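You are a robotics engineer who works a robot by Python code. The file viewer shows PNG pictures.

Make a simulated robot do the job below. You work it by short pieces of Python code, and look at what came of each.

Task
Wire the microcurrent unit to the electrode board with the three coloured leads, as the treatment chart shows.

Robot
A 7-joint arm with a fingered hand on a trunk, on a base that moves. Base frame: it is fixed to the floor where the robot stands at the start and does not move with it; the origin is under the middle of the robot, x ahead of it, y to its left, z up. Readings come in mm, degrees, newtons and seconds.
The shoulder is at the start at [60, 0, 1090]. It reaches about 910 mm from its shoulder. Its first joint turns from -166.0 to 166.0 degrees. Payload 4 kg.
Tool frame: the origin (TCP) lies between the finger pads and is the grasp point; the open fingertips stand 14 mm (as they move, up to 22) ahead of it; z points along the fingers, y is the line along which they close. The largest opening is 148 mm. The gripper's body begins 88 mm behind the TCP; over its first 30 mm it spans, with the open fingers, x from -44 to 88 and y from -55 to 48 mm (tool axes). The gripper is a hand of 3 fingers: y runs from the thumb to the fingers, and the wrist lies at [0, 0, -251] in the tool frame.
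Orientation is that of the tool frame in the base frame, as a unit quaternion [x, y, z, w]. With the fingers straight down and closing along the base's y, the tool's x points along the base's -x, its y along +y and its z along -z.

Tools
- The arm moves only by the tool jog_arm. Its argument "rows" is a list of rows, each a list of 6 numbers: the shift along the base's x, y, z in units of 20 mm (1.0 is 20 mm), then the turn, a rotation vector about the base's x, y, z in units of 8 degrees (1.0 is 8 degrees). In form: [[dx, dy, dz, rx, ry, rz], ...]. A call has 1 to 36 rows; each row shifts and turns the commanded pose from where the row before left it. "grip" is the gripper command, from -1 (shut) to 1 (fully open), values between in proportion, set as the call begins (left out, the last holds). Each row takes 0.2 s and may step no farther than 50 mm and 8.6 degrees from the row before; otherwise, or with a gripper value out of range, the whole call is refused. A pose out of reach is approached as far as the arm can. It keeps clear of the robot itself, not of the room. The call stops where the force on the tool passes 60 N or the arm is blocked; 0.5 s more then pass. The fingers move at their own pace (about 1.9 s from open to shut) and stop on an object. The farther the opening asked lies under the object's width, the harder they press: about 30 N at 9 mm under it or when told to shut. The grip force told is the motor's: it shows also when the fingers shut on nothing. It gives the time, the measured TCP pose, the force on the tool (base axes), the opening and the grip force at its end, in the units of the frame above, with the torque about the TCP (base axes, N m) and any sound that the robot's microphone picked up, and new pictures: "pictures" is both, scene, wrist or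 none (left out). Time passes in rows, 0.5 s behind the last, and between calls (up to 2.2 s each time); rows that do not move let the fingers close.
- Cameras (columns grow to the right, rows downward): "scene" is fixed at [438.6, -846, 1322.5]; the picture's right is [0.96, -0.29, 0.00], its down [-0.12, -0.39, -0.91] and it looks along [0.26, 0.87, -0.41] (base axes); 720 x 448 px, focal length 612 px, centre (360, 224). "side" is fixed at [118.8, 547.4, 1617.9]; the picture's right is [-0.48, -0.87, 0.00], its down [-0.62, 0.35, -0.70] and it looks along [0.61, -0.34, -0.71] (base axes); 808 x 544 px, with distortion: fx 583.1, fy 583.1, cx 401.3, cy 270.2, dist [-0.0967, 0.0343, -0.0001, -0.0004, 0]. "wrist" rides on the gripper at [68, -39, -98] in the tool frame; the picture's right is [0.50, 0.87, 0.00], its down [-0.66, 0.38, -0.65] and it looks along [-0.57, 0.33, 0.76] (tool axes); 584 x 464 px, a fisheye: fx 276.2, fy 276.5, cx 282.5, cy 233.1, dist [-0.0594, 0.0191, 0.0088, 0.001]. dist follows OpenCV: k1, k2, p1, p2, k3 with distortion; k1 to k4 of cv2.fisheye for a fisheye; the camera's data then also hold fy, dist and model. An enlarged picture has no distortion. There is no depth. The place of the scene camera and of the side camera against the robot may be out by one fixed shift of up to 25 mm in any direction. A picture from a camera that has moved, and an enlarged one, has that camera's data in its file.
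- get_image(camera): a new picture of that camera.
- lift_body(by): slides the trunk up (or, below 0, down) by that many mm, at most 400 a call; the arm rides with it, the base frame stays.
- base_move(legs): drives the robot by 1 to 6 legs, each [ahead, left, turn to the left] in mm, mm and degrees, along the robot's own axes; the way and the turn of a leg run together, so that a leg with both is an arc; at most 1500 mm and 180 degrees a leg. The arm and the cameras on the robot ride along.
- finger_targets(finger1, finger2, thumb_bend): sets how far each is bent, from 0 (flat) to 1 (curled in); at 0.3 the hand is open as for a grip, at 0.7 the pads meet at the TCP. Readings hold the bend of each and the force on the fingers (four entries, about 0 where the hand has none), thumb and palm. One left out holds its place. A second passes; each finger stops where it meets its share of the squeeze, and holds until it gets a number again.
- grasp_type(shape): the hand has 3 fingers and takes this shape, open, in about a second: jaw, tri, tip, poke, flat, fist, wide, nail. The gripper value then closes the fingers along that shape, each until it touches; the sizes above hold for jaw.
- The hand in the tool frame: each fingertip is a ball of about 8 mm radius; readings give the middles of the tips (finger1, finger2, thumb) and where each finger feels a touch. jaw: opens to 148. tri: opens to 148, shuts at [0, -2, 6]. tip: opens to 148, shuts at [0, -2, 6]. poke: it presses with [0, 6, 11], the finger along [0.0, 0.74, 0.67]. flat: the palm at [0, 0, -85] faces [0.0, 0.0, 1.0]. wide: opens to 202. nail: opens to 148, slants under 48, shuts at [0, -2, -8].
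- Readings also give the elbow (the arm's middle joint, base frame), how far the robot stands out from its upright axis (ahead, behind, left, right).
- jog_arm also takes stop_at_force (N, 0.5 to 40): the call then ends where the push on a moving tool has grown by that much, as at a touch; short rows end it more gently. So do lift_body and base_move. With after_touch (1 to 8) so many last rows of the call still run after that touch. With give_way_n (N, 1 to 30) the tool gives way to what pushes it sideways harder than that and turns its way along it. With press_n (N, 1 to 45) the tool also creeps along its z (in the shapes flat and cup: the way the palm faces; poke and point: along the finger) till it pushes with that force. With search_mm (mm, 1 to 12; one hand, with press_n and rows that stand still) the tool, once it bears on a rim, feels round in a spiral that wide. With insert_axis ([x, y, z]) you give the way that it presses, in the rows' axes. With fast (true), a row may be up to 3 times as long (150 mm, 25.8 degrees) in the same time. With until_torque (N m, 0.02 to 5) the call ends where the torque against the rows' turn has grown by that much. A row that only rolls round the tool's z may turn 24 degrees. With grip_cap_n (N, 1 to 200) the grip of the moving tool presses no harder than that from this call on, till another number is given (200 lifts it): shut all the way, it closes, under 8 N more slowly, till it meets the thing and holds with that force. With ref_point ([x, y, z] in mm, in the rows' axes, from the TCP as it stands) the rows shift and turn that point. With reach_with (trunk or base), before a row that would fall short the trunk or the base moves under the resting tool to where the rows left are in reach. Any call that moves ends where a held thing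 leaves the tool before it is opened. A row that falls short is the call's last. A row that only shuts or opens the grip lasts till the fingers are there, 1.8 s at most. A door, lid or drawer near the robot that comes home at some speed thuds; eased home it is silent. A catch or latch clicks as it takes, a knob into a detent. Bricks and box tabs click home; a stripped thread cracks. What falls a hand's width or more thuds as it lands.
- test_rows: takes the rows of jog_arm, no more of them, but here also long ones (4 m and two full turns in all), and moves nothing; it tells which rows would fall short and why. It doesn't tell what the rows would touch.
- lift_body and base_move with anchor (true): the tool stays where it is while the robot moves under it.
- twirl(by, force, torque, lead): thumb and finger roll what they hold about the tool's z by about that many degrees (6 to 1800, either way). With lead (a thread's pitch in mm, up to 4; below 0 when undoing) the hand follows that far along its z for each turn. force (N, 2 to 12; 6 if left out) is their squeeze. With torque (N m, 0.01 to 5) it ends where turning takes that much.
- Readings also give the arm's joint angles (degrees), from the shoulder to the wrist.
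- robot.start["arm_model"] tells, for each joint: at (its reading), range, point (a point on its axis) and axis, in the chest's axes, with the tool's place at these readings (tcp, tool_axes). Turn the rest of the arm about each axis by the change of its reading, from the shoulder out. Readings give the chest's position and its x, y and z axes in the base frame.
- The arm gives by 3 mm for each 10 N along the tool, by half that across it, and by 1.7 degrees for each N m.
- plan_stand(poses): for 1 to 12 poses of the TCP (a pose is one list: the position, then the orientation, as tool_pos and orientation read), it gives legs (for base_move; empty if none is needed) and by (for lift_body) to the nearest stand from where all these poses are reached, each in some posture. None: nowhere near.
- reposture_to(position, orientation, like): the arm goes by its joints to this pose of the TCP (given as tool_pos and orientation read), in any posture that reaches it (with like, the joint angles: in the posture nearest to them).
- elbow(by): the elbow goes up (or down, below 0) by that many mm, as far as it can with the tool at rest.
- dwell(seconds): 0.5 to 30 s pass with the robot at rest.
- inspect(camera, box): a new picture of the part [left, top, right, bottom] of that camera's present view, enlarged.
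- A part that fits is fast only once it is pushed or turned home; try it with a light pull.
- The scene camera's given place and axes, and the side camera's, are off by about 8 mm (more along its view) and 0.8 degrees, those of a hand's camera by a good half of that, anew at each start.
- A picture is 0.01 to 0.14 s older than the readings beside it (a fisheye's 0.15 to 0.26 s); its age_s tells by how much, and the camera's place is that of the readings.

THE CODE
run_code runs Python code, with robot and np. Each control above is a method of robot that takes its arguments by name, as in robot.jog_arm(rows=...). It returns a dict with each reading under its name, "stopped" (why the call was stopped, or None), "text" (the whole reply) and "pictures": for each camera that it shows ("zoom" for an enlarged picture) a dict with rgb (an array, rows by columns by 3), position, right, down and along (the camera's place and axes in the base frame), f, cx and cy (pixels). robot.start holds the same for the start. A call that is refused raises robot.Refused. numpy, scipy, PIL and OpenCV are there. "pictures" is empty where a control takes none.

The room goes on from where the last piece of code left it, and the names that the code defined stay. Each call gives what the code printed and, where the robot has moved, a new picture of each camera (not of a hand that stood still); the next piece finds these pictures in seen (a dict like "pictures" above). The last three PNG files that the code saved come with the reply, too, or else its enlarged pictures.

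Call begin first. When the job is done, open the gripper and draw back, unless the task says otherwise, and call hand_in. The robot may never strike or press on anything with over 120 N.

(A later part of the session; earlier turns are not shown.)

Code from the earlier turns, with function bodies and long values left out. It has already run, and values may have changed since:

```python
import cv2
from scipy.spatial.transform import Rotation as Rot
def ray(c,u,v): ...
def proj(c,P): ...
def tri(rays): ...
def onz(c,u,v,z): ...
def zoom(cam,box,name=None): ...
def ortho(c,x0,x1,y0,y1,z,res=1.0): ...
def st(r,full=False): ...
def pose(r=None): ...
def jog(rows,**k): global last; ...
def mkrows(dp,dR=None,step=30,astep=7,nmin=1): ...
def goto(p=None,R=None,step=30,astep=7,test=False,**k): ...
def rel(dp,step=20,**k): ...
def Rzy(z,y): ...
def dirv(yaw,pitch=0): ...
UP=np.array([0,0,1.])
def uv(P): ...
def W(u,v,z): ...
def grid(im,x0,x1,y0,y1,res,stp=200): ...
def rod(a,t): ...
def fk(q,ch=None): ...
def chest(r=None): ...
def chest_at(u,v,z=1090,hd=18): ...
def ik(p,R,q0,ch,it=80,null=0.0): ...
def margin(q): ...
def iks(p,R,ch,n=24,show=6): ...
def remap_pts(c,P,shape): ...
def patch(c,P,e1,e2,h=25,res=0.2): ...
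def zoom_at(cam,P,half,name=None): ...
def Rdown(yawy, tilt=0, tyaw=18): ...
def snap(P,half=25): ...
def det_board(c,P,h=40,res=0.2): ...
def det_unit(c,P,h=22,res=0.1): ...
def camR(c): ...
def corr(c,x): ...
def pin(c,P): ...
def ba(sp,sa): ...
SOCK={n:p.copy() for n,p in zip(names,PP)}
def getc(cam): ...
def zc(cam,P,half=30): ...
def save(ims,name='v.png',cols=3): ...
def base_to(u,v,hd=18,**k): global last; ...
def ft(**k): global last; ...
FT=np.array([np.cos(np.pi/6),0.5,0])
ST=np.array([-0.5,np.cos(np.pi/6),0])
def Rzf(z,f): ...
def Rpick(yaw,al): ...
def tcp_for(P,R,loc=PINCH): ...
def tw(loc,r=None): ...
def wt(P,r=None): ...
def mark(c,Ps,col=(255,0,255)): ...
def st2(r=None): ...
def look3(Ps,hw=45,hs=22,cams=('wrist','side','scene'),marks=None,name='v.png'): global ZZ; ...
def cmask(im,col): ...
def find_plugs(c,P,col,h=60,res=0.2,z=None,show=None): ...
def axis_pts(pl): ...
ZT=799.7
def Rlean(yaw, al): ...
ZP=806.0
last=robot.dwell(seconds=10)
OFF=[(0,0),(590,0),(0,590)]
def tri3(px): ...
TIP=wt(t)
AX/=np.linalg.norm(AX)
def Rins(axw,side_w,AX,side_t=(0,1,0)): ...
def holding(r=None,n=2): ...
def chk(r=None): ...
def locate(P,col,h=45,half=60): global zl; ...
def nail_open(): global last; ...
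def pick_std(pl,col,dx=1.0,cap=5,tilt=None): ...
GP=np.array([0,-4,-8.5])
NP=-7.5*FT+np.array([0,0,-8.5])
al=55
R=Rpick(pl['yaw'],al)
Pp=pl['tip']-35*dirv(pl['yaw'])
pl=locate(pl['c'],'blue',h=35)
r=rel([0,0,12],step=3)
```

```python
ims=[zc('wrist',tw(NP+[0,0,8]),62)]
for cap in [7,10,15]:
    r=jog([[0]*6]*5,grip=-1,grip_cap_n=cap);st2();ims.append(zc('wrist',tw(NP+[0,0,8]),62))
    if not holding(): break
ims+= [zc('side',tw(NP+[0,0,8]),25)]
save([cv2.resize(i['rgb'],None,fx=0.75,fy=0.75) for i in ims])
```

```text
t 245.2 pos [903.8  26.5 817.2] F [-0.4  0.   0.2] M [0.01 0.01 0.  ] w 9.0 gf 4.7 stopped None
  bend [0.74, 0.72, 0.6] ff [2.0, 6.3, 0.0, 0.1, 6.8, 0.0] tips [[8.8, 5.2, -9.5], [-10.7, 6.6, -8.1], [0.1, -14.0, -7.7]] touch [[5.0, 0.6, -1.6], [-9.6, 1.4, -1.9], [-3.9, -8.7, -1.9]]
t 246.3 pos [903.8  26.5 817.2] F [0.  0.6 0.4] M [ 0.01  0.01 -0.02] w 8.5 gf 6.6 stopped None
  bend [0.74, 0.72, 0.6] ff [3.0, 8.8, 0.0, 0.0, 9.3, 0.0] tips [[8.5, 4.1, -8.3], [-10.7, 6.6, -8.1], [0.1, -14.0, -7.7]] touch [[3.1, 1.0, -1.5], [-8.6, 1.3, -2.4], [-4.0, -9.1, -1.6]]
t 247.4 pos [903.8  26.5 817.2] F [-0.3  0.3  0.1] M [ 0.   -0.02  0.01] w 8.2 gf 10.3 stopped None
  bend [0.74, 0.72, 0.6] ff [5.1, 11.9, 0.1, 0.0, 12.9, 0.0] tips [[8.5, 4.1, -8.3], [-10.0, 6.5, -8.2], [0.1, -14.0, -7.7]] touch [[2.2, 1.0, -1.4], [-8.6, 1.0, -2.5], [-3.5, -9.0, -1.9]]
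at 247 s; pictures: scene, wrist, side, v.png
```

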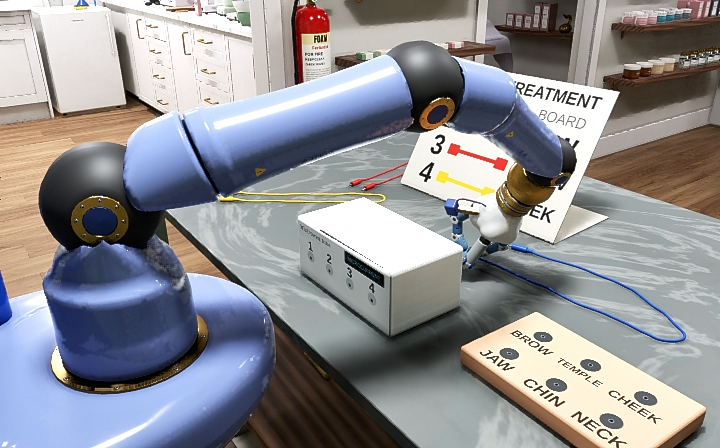

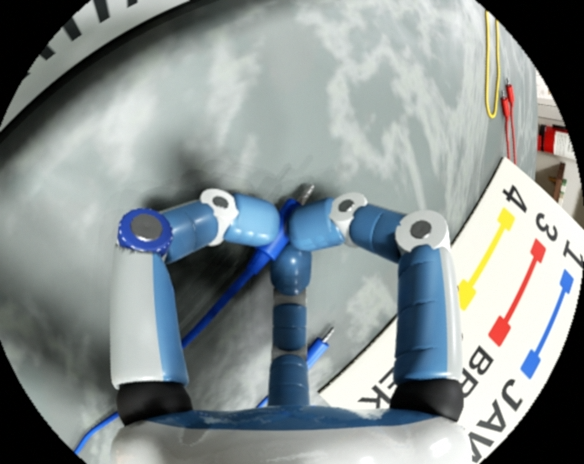

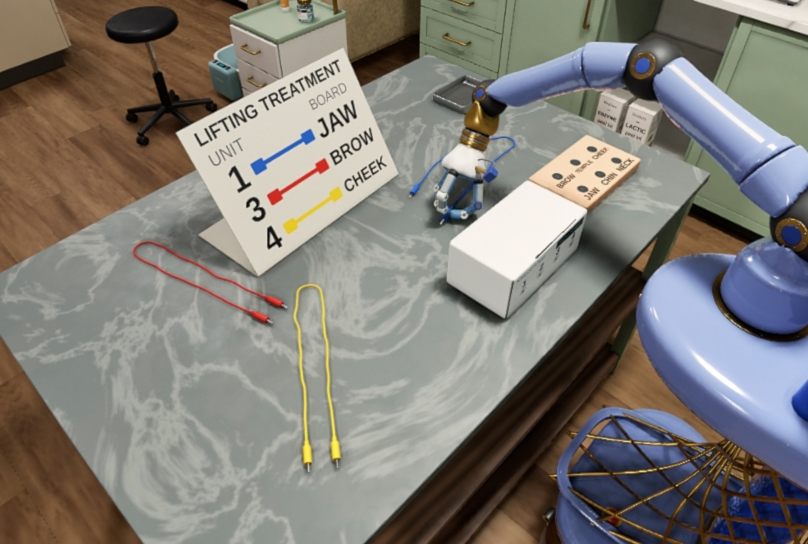

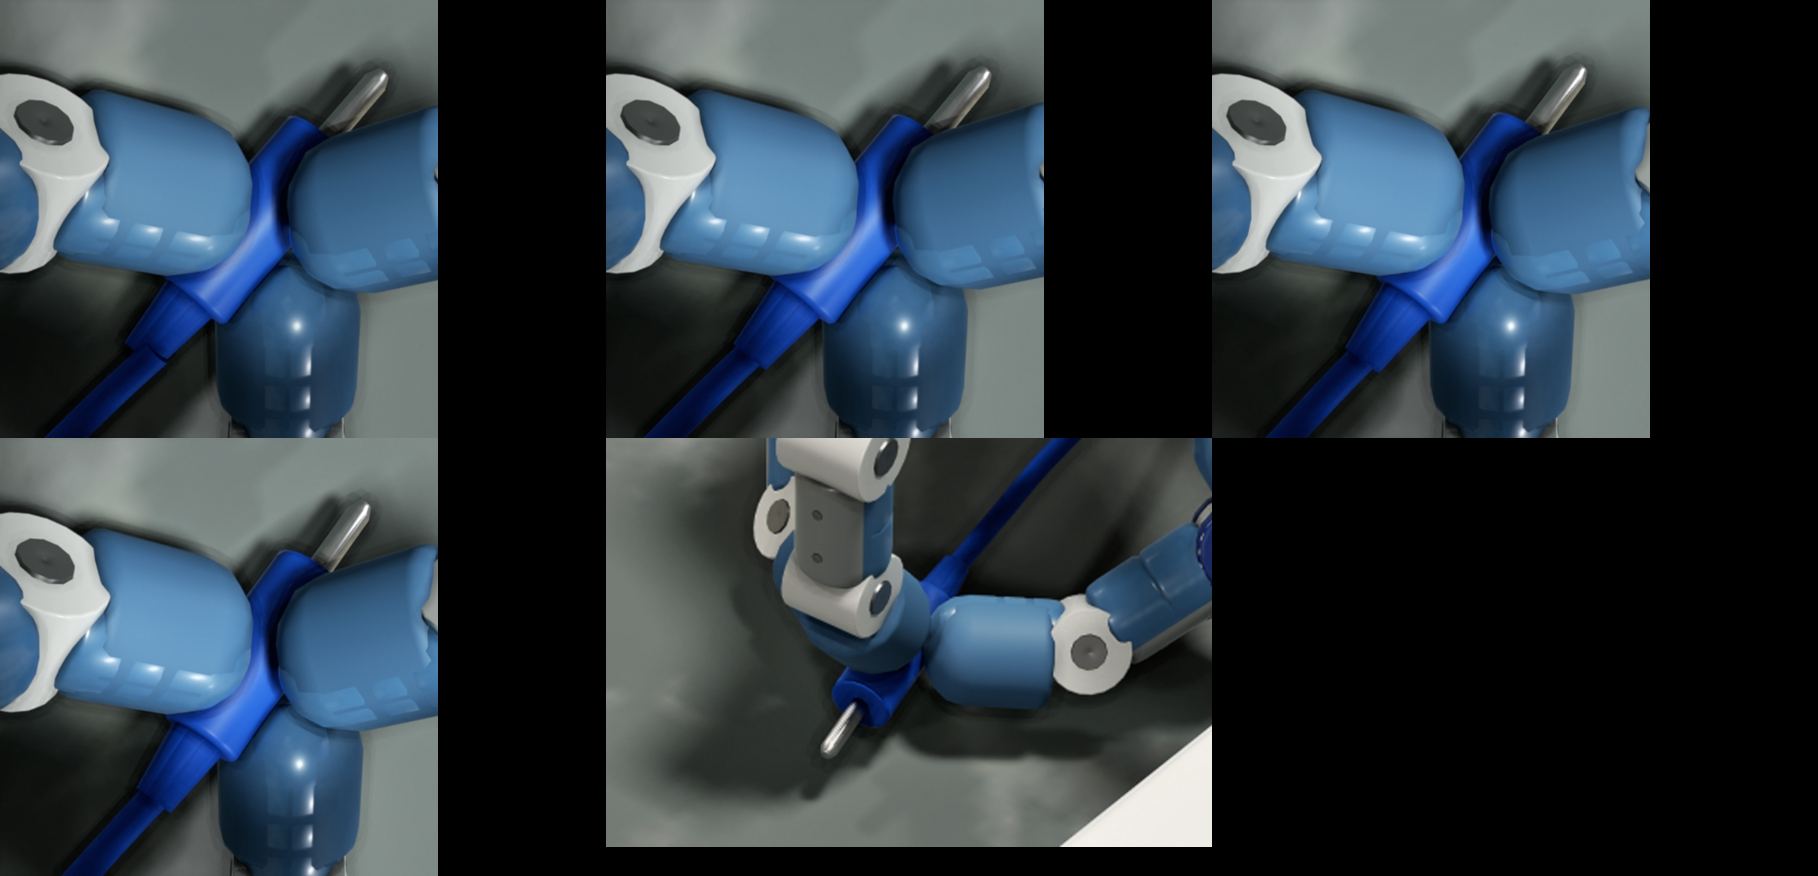

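```python
for cap in [20]:
    r=jog([[0]*6]*6,grip=-1,grip_cap_n=cap);st2();chk()
last=robot.dwell(seconds=4);st2();chk()
r=rel([0,0,55],step=8);st2();chk();robot.dwell(seconds=0.5)
look3(tw(np.array([NP+26*FT+[0,0,30],NP-18*FT-[0,0,8]])),hw=30,hs=12);
```

```text
t 248.7 pos [903.8  26.5 817.2] F [0.  0.5 0.1] M [ 0.   -0.01 -0.03] w 7.0 gf 13.8 stopped None
  bend [0.75, 0.72, 0.6] ff [7.6, 15.5, 0.0, 0.0, 16.6, 0.0] tips [[6.6, 3.8, -9.1], [-11.2, 7.0, -8.2], [0.1, -14.0, -7.7]] touch [[2.6, 0.2, -2.2], [-8.8, 1.5, -1.0], [-4.3, -9.0, -2.2]]
t 252.7 pos [903.8  26.5 817.2] F [-0.5  0.2  0.6] M [0.03 0.   0.02] w 7.1 gf 13.9 stopped None
  bend [0.75, 0.72, 0.6] ff [7.3, 16.4, 0.1, 0.1, 18.5, 0.0] tips [[6.6, 3.8, -9.1], [-11.2, 7.0, -8.2], [0.1, -14.0, -7.7]] touch [[1.9, 0.4, -2.0], [-8.6, 0.6, 0.2], [-4.1, -8.3, -2.2]]
t 254.5 pos [901.8  24.8 873.2] F [0.2 0.7 0.3] M [-0.01 -0.01  0.03] w 7.1 gf 14.0 stopped None
  bend [0.75, 0.72, 0.6] ff [7.0, 16.6, 0.0, 0.0, 18.5, 0.0] tips [[6.6, 3.8, -9.1], [-11.2, 7.0, -8.2], [0.1, -14.0, -7.7]] touch [[2.1, -0.1, -1.9], [-8.7, 0.5, -0.7], [-4.3, -9.3, -2.1]]
at 255 s; pictures: scene, wrist, side, v.png
```

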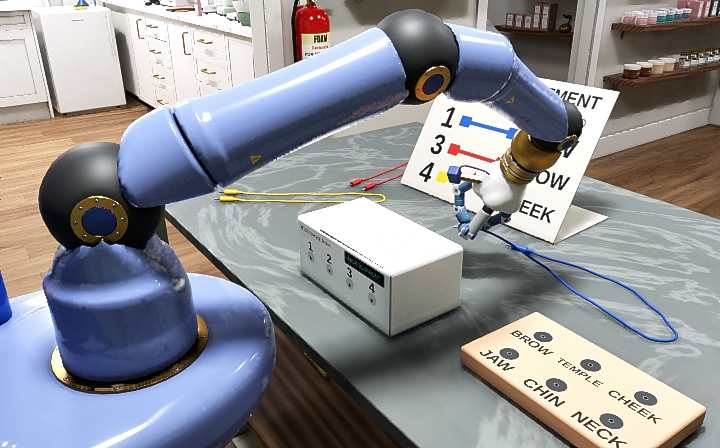

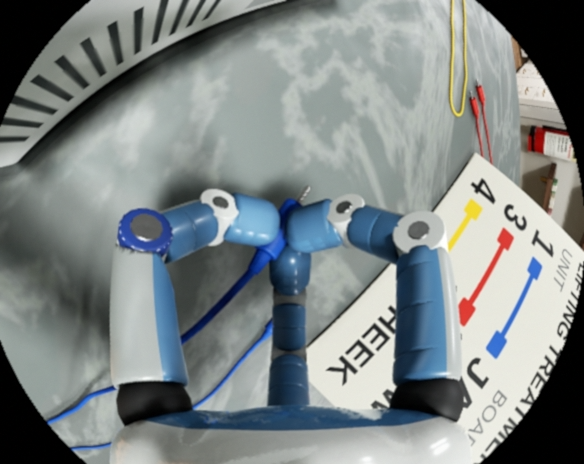

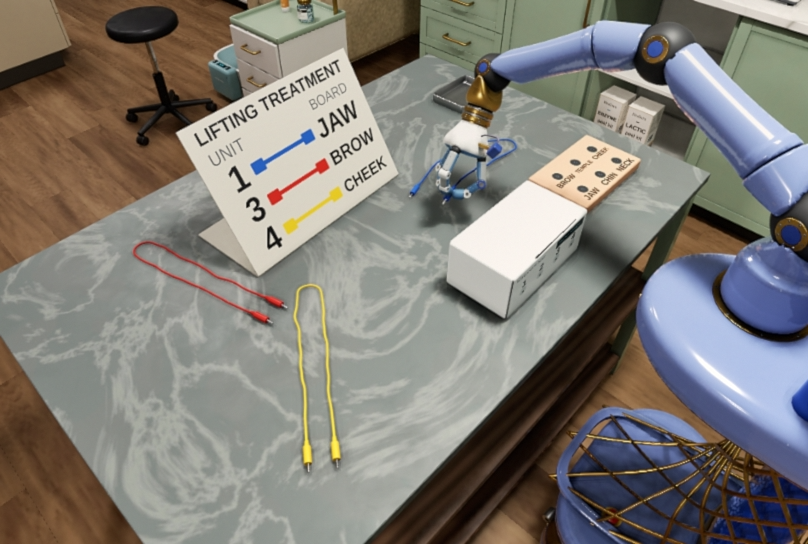

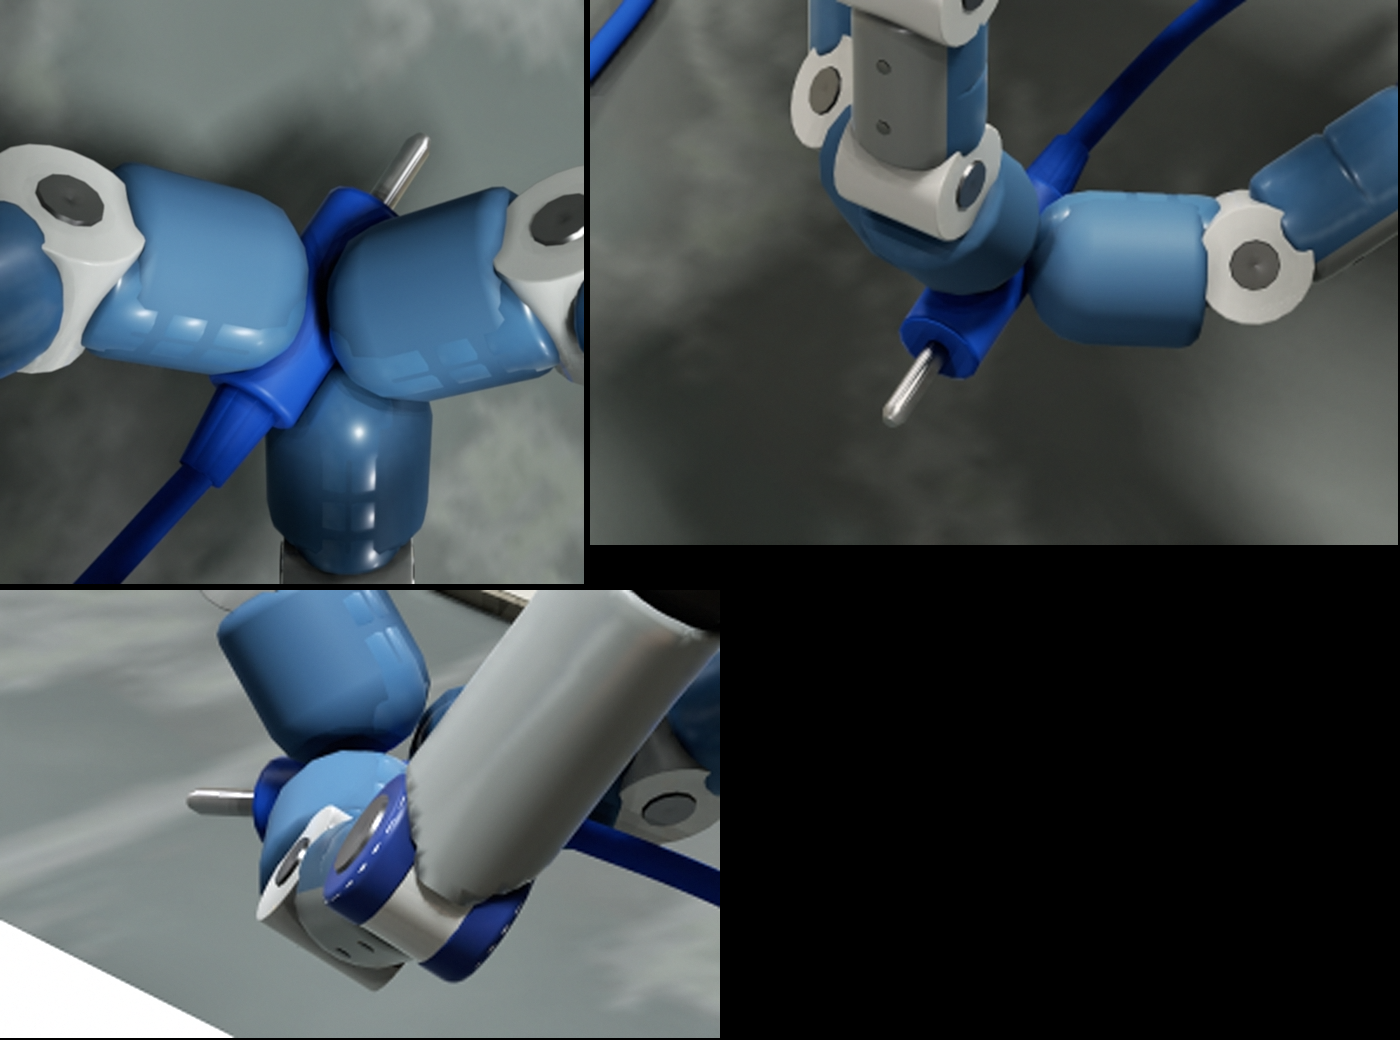

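```python
def setplug(tp,bp):
    global TIP,AX
    t,e=tri3(tp);b,e2=tri3(bp);print('err',e,e2,'len',np.linalg.norm(t-b))
    TIP=wt(t);AX=(TIP-wt(b));AX/=np.linalg.norm(AX);print('TIP',TIP,'AX',AX*100,'alpha',np.degrees(np.arccos(AX[2])),'side',np.degrees(np.arcsin(AX@ST)),'world axis',pose()[1].apply(AX)*100)
    for f in np.array(last['fingertips']):
        d=f-TIP;pp=d-(d@AX)*AX;print('  along %.1f s %.1f n %.1f'%(d@AX,pp@ST,pp@np.cross(ST,AX)))
setplug([(426,136),(890,423),(188,801)],[(201,474),(1072,145),None])
ZZs=ZZ
R=Rins(-UP,dirv(18),AX,-FT)
for ps in [18,48,-12]:
    print(ps);R=Rins(-UP,dirv(ps),AX,-FT);iks(tcp_for(SOCK['jaw'],R,TIP),R,chest_at(140,-490),n=5,show=2);print('cam',uv(tcp_for(SOCK['jaw'],R,TIP)+R.apply([68,-39,-98])))
```

```text
err [0.66 0.22 0.53] [0.11 0.11] len 52.7362022097644
TIP [12.52  7.32 23.23] AX [59.87 25.37 75.97] alpha 40.55935509818858 side -4.565948920048425 world axis [-48.37  83.88 -25.  ]
  along -29.0 s -2.4 n 15.6
  along -38.2 s 8.5 n 4.6
  along -36.3 s -15.1 n 3.7
18
   [-25.  40. -37. 131. 135.  39. 110.] margin 16.0 elbow uv [ 427. -410. 1328.]
   [-28.  42. -41. 131. -46. -41. -67.] margin 16.0 elbow uv [ 428. -397. 1322.]
cam [ 605.8  -591.59  902.52]
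48
   [ 13.  38.  -7. 120.  94.  38. 103.] margin 27.0 elbow uv [ 428. -547. 1334.]
   [ -6.  42. -30. 120. -80. -51. -74.] margin 27.0 elbow uv [ 450. -481. 1319.]
cam [ 658.22 -626.98  902.52]
-12
   [-37.  40. -35. 130.   4. -19. -80.] margin 17.0 elbow uv [ 403. -363. 1330.]
   [-55.  54. -58. 130. -37. -25. -28.] margin 17.0 elbow uv [ 387. -275. 1273.]
cam [ 578.11 -534.73  902.52]
at 255 s; pictures: none, as the robot has not moved
```

```python
r=jog([[0]*6]*2,grip=-1,grip_cap_n=15)
r=rel([0,0,85],step=15);st2();chk()
R=Rins(-UP,dirv(8),AX,-FT)
r=goto(W(860,-420,960),step=15);chk()
base_to(150,-440);chk()
goto(tcp_for(SOCK['jaw']+[0,0,50],R,TIP),R,test=True)
r=goto(tcp_for(SOCK['jaw']+[0,0,70],R,TIP),R,step=10,astep=4);st2();chk();print(last['joint angles'])
r=goto(tcp_for(SOCK['jaw']+[0,0,12],R,TIP),R,step=10,astep=4);st2();chk()
robot.dwell(seconds=0.5)
def lookp(s=None,hw=25,hs=10):
    P=tw(np.array([TIP,TIP-53*AX]))
    look3(P if s is None else np.vstack([P,s]),hw=hw,hs=hs,marks=P if s is None else np.vstack([P,s]))
lookp(SOCK['jaw'])
```

```text
t 257.5 pos [903.3  27.6 959.7] F [ 0.4 -0.6 -1.1] M [0.   0.01 0.01] w 7.4 gf 10.1 stopped None
  bend [0.75, 0.72, 0.6] ff [4.9, 13.3, 0.0, 0.1, 14.6, 0.1] tips [[6.6, 3.8, -9.1], [-11.2, 7.0, -8.2], [0.1, -14.0, -7.7]] touch [[3.1, 0.7, -2.4], [-9.1, 1.0, -2.0], [-3.9, -9.3, -2.0]]
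base [ 150.66 -442.73 1090.2 ] [284.8, -370.3, 18.6] None
every row is in reach
fingertips at the last pose, as now bent (base frame): [[808.0, -276.0, 910.0], [817.0, -263.0, 920.0], [823.0, -286.0, 918.0]]
t 267.7 pos [ 817.9 -272.   927.5] F [-0.4 -0.1 -0.8] M [-0.01  0.03  0.01] w 7.7 gf 10.7 stopped None
  bend [0.74, 0.72, 0.6] ff [4.2, 13.2, 0.1, 0.0, 13.5, 0.0] tips [[6.6, 3.8, -9.1], [-11.2, 7.0, -8.2], [0.3, -13.2, -7.7]] touch [[2.8, 0.2, -1.2], [-9.5, 0.2, -2.7], [-4.2, -9.0, -3.1]]
[16.8, 20.6, 4.3, 133.3, -25.7, -15.2, -97.3]
t 269.3 pos [ 818.5 -274.9  869.7] F [ 0.3  0.  -1.7] M [ 0.03 -0.03  0.01] w 7.7 gf 9.9 stopped None
  bend [0.74, 0.72, 0.6] ff [4.3, 13.1, 0.1, 0.0, 13.6, 0.0] tips [[6.6, 3.8, -9.1], [-11.2, 7.0, -8.2], [0.3, -13.2, -7.7]] touch [[3.3, -0.5, -0.9], [-8.8, 0.6, -3.1], [-4.1, -9.2, -3.3]]
at 270 s; pictures: scene, wrist, side, v.png
```

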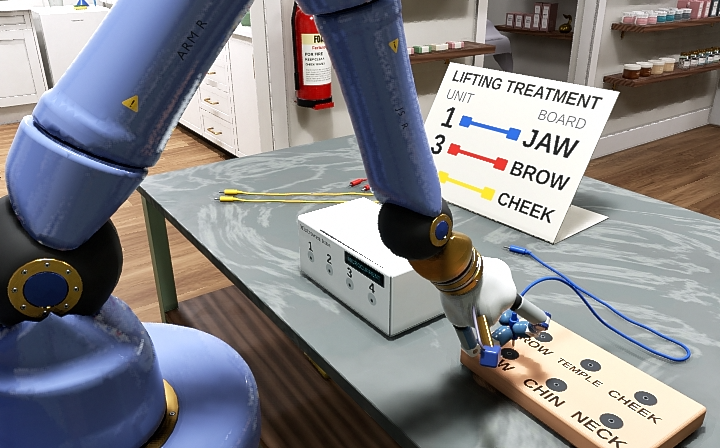

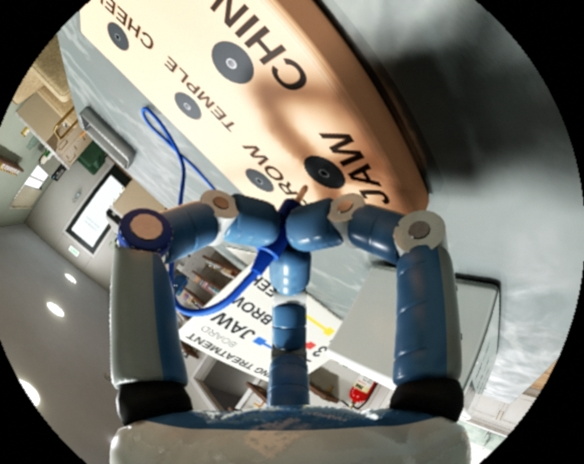

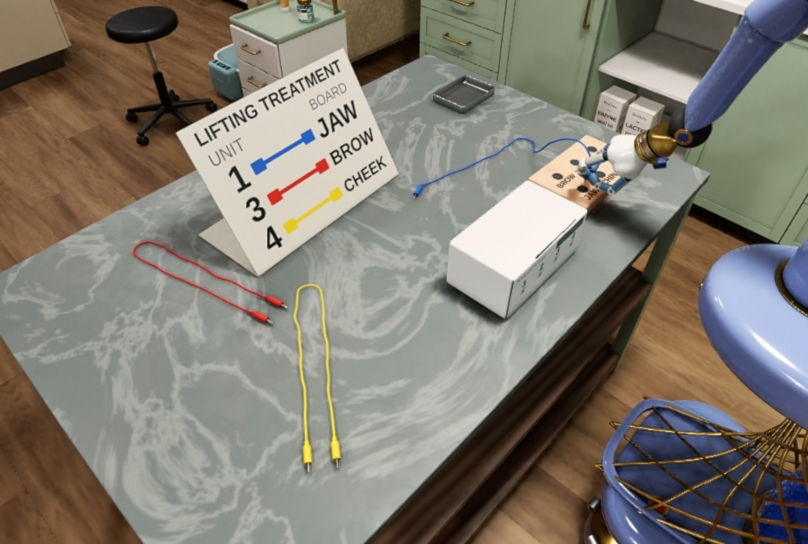

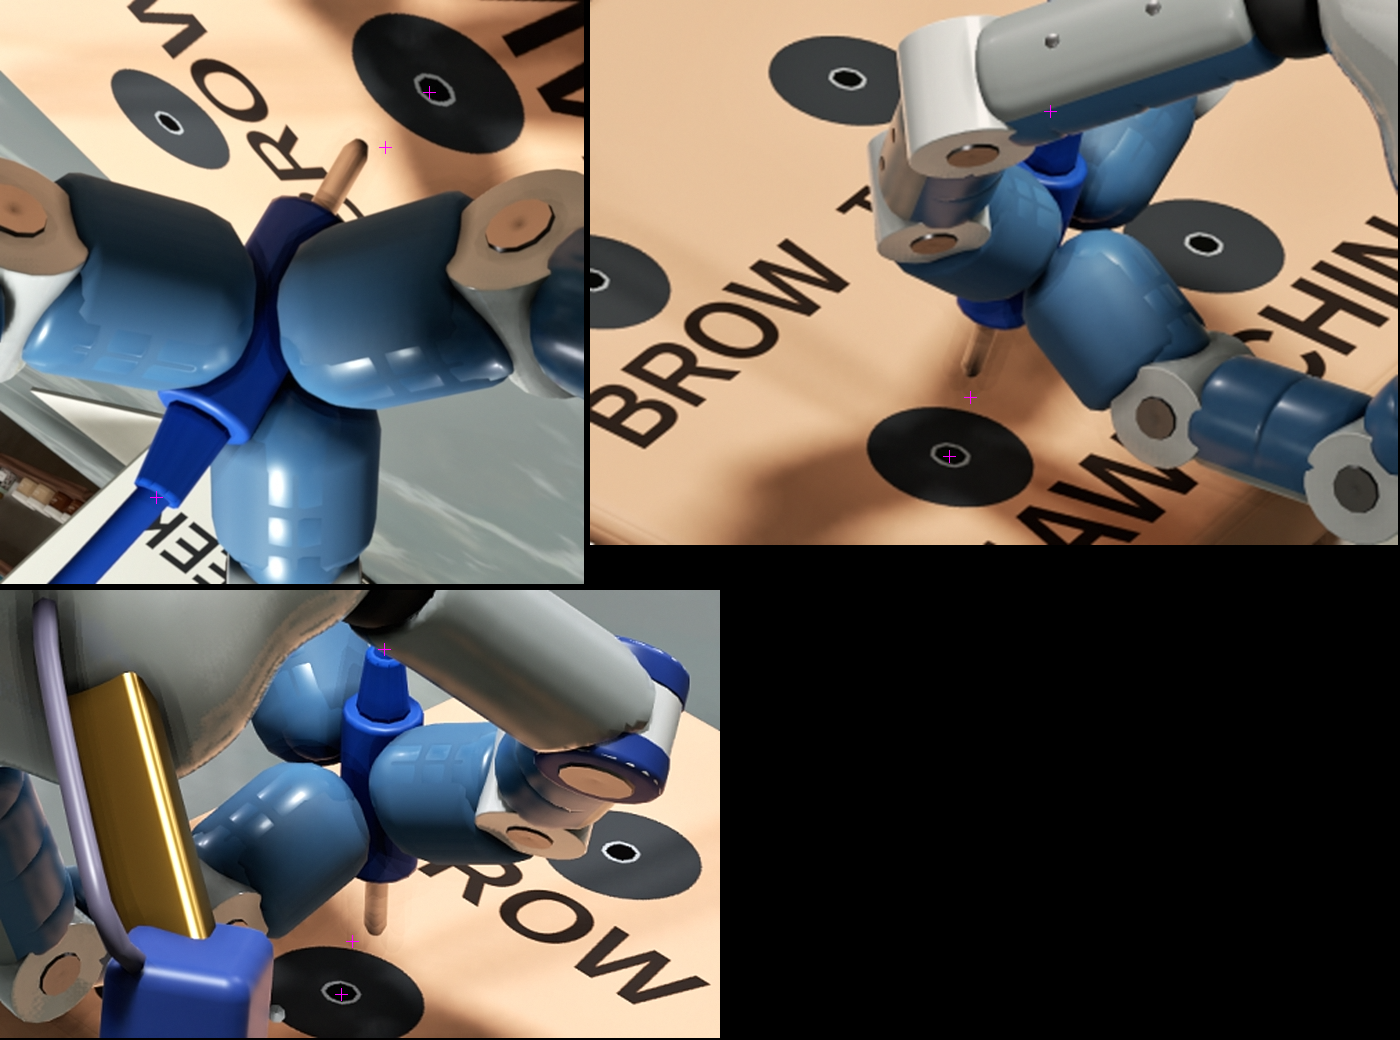

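```python
def fixcams(S,obs):
    # shift each zoom camera so that the socket projects where it is seen
    for z,p,o in zip(ZZ,obs,OFF):
        if p is None: continue
        o_,d=ray(z,p[0]-o[0],p[1]-o[1]);v=S-o_;sh=v-(v@d)*d;z['position']=z['position']+sh;print('  shift',sh)
fixcams(SOCK['jaw'],[(435,90),(950,455),(341,993)])
setplug([(364,141),(972,375),(375,935)],[(157,493),None,(385,654)])
def align(S,ax,gap,step=3):
    p,R=pose();a=R.apply(AX);c=np.cross(a,ax);ang=np.arcsin(np.linalg.norm(c));R2=Rot.from_rotvec(c/max(np.linalg.norm(c),1e-9)*ang)*R
    print('turn %.1f'%np.degrees(ang),'tip off',tw(TIP)-(S-gap*ax))
    return goto(tcp_for(S-gap*ax,R2,TIP),R2,step=step,astep=2)
r=align(SOCK['jaw'],-UP,4);st2();robot.dwell(seconds=0.5)
lookp(SOCK['jaw'])
```

```text
shift [ 0.59 -0.04  0.52]
  shift [ 0.05  0.16 -0.12]
  shift [-0.06 -0.04 -0.09]
err [0.07 0.05 0.11] [0.08 0.08] len 52.062973523036376
TIP [11.21  3.97 23.28] AX [55.43 21.86 80.31] alpha 36.57411526297081 side -5.042124278445813 world axis [  7.41   0.34 -99.72]
  along -28.6 s -0.4 n 15.8
  along -37.0 s 10.6 n 4.2
  along -34.7 s -12.5 n 3.8
turn 4.3 tip off [ 2.69 -3.11  8.43]
t 270.9 pos [ 818.  -271.9  864. ] F [ 0.3  0.4 -0.7] M [0.01 0.   0.03] w 7.7 gf 10.3 stopped None
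  bend [0.74, 0.72, 0.6] ff [4.2, 13.1, 0.0, 0.1, 13.5, 0.0] tips [[6.6, 3.8, -9.1], [-11.2, 7.0, -8.2], [0.3, -13.2, -7.7]] touch [[3.0, -0.2, -0.9], [-8.2, 1.2, -3.9], [-3.9, -9.6, -3.6]]
at 271 s; pictures: scene, wrist, side, v.png
```

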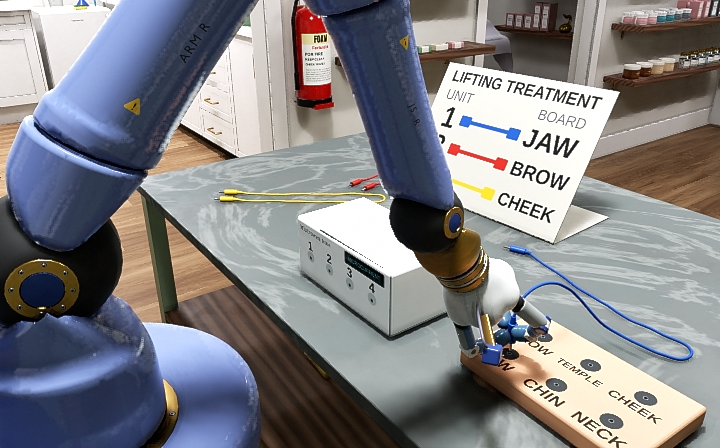

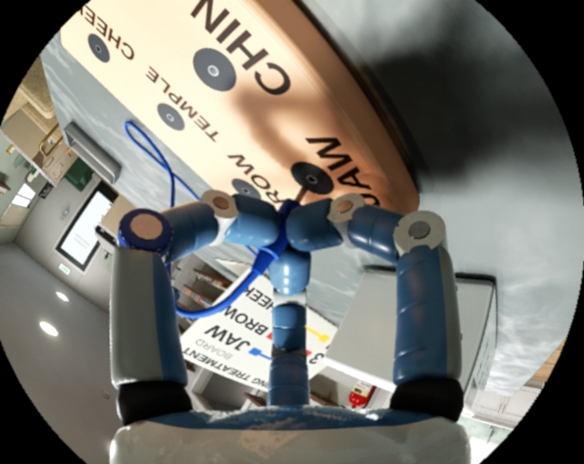

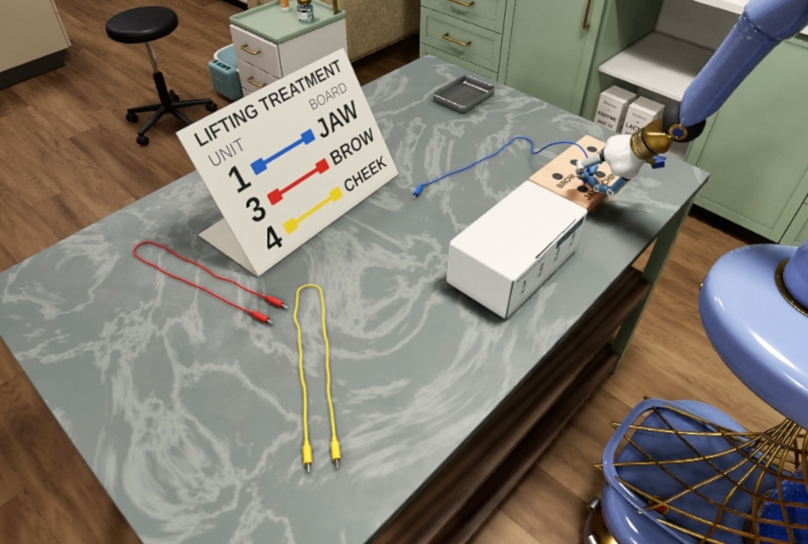

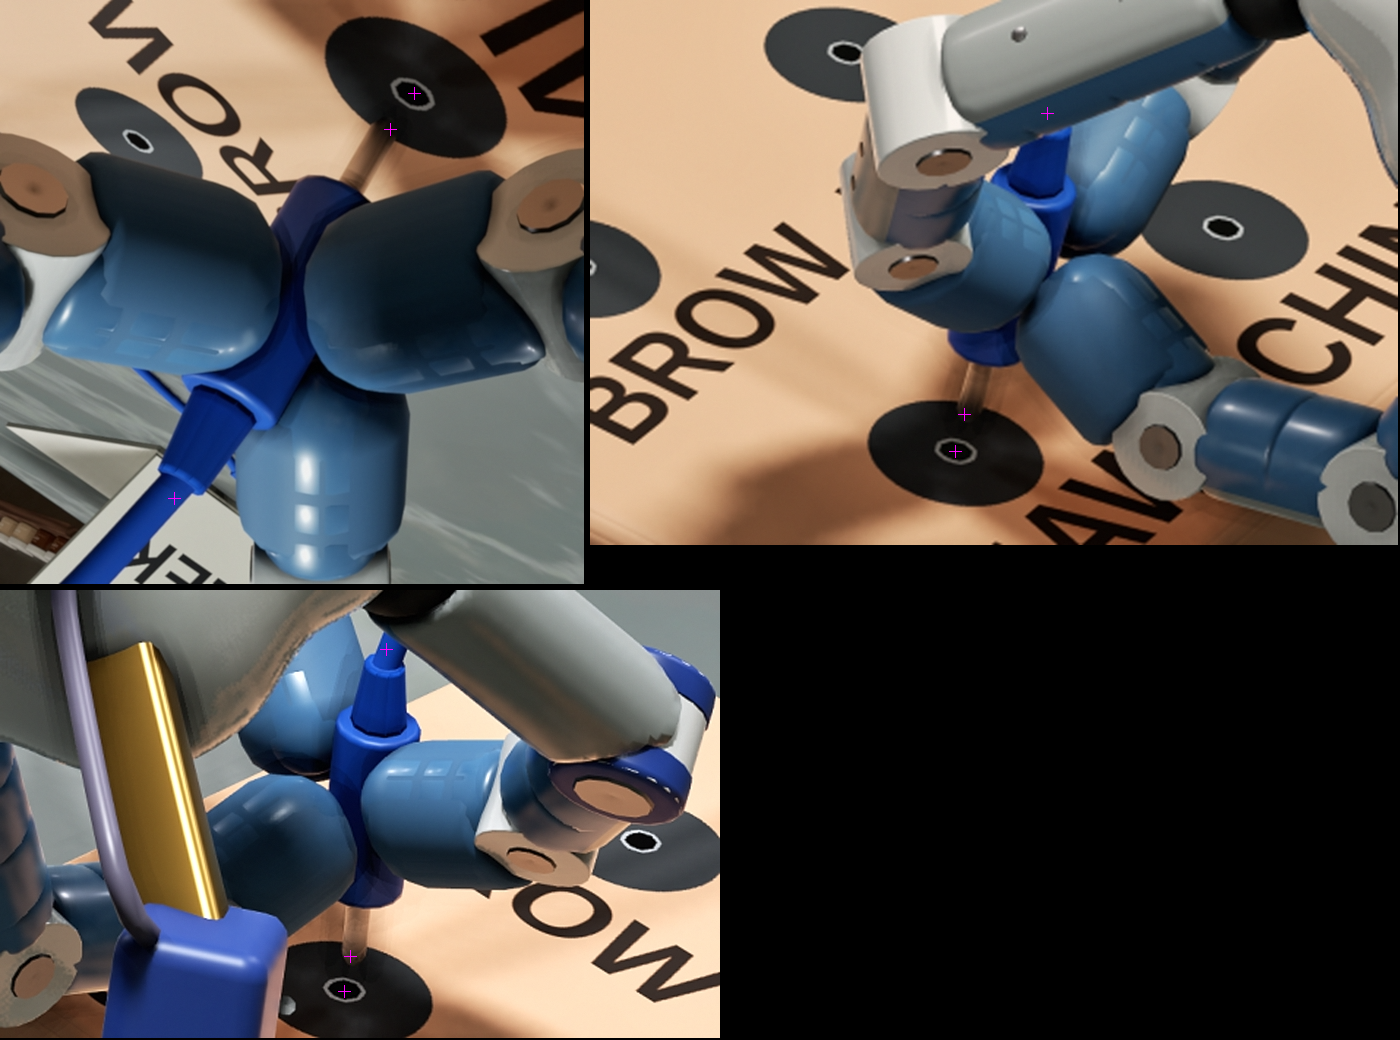

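```python
S=SOCK['jaw']
fixcams(S,[(412,94),(956,451),(344,990)])
setplug([(390,117),(965,417),(353,964)],[(183,478),None,(385,665)])
d=S-tw(TIP);print('to go',d)
r=rel([d[0],d[1],d[2]+1.5],step=2);st(r)
for k in range(8):
    r=rel([0,0,-1.5],step=0.75);F=np.array(r.get('mean force',r['contact_force']));print('depth %.1f'%(S[2]-tw(TIP)[2]),'F',F,'ff',r['finger forces'],r['stopped'],r.get('sound'))
    if F[2]>5 or r['stopped']: break
robot.dwell(seconds=0.5);lookp(S)
```

```text
shift [-0.18 -0.02 -0.2 ]
  shift [ 0.16  0.13 -0.  ]
  shift [-0.03 -0.09 -0.13]
err [0.3  0.34 0.12] [0.03 0.03] len 51.7603457305863
TIP [12.1   3.54 24.34] AX [55.1  21.05 80.75] alpha 36.14411865872761 side -5.345122985253811 world axis [   0.79   -0.41 -100.  ]
  along -30.0 s 0.2 n 15.7
  along -38.4 s 11.1 n 4.1
  along -35.9 s -11.9 n 3.6
to go [-0.58  0.89 -5.08]
t 272.1 pos [ 819.4 -271.4  860.7] F [-0.7 -1.   0.3] M [-0.01 -0.07  0.02] w 7.7 gf 10.6 stopped None
depth 0.9 F [ 1.   0.  -0.2] ff [4.2, 13.1, 0.1, 0.1, 13.5, 0.0] None None
depth 1.3 F [ 0.4 -0.3  0.1] ff [4.6, 13.0, 0.0, 0.0, 13.8, 0.1] None None
depth 4.3 F [-0.8 -0.7  1.4] ff [6.0, 12.7, 0.1, 0.1, 14.2, 0.2] None None
depth 5.2 F [ 0.1 -1.6  2.8] ff [7.5, 15.6, 0.0, 0.0, 16.5, 0.1] None None
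depth 6.9 F [-0.7 -1.5  2.2] ff [8.4, 16.2, 0.0, 0.1, 16.4, 0.0] None None
depth 8.5 F [-0.4 -0.8  4. ] ff [6.9, 16.8, 0.0, 0.1, 16.5, 0.0] None None
depth 9.0 F [-0.3 -0.3  5.1] ff [6.9, 17.2, 0.0, 0.0, 16.9, 0.1] None None
at 278 s; pictures: scene, wrist, side, v.png
```

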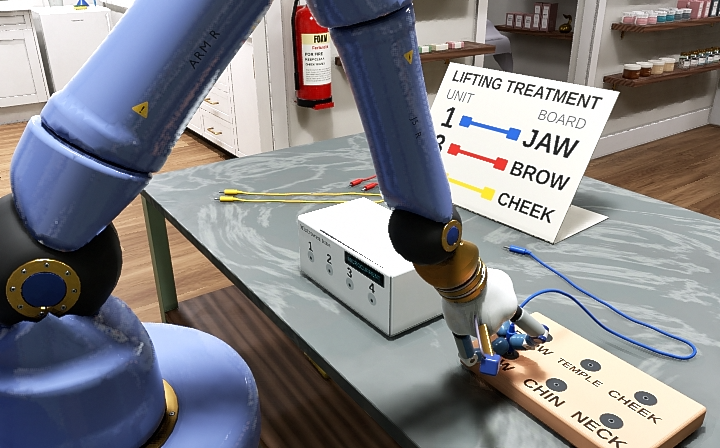

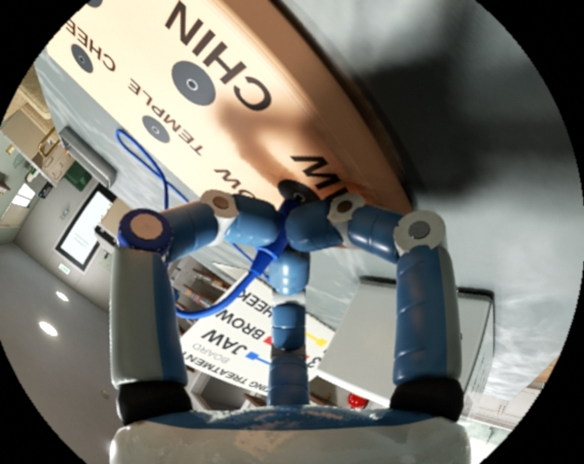

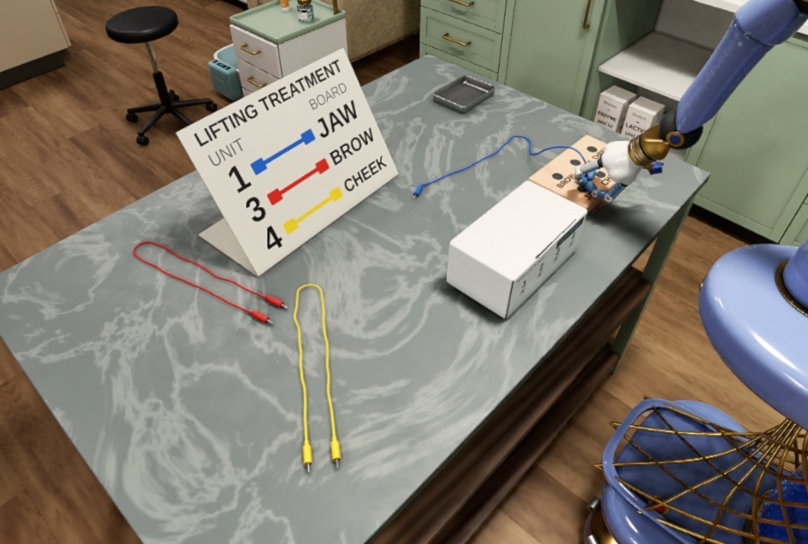

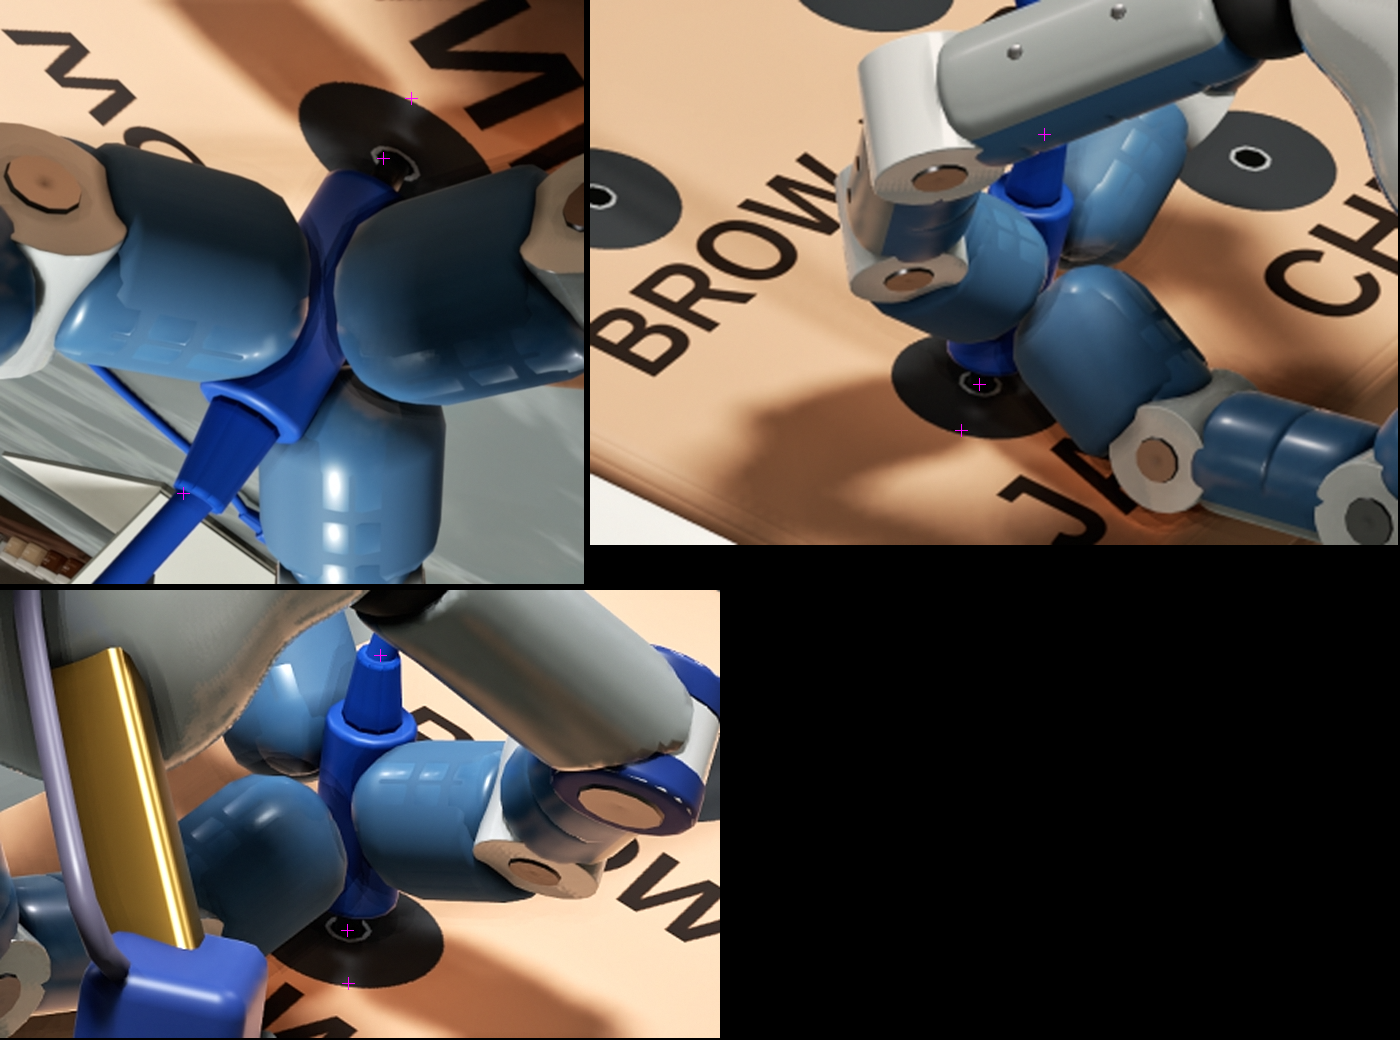

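```python
def push(S,ax,fmax=14,n=10,stepmm=1.2):
    for k in range(n):
        r=jog([list(ax*stepmm/40)+[0,0,0]]*2+[[0]*6]*2);F=np.array(r.get('mean force',r['contact_force']))
        extra=[l for l in r['text'].split('\n') if 'sound' in l or 'click' in l or 'heard' in l]
        print('depth %.1f'%((tw(TIP)-S)@ax),'Fax %.1f'%(-F@ax),'F',F,'ff',r['finger forces'],'t1',(r.get('touch') or [None])[0],r['stopped'],extra)
        if -F@ax>fmax or r['stopped'] or extra: break
push(S,-UP)
lookp(S)
```

```text
depth 9.6 Fax 6.4 F [-1.71 -0.83  6.42] ff [9.3, 16.9, 0.0, 0.0, 17.7, 0.0] t1 [2.7, 0.2, -2.6] None []
depth 10.7 Fax 8.7 F [-1.54 -0.23  8.68] ff [9.7, 17.7, 0.0, 0.1, 18.1, 0.0] t1 [3.1, 0.8, -1.4] None []
depth 11.8 Fax 10.3 F [-0.78 -0.11 10.32] ff [9.8, 17.9, 0.0, 0.0, 18.5, 0.0] t1 [3.0, 0.2, -1.9] None []
depth 11.8 Fax 10.0 F [-0.84 -0.74 10.  ] ff [9.9, 17.6, 0.0, 0.0, 18.7, 0.0] t1 [2.0, 0.2, -2.0] None []
depth 11.9 Fax 11.2 F [-0.4   0.27 11.25] ff [10.5, 17.9, 0.1, 0.0, 18.7, 0.0] t1 [3.5, 0.6, -2.3] None []
depth 12.2 Fax 13.5 F [-0.31  0.07 13.47] ff [11.6, 18.5, 0.0, 0.0, 19.5, 0.0] t1 [3.6, 0.5, -2.4] None []
depth 12.6 Fax 16.0 F [ 0.12  0.92 16.  ] ff [13.8, 18.5, 0.0, 0.1, 19.7, 0.0] t1 [2.5, 0.4, -2.4] None []
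at 285 s; pictures: scene, wrist, side, v.png
```

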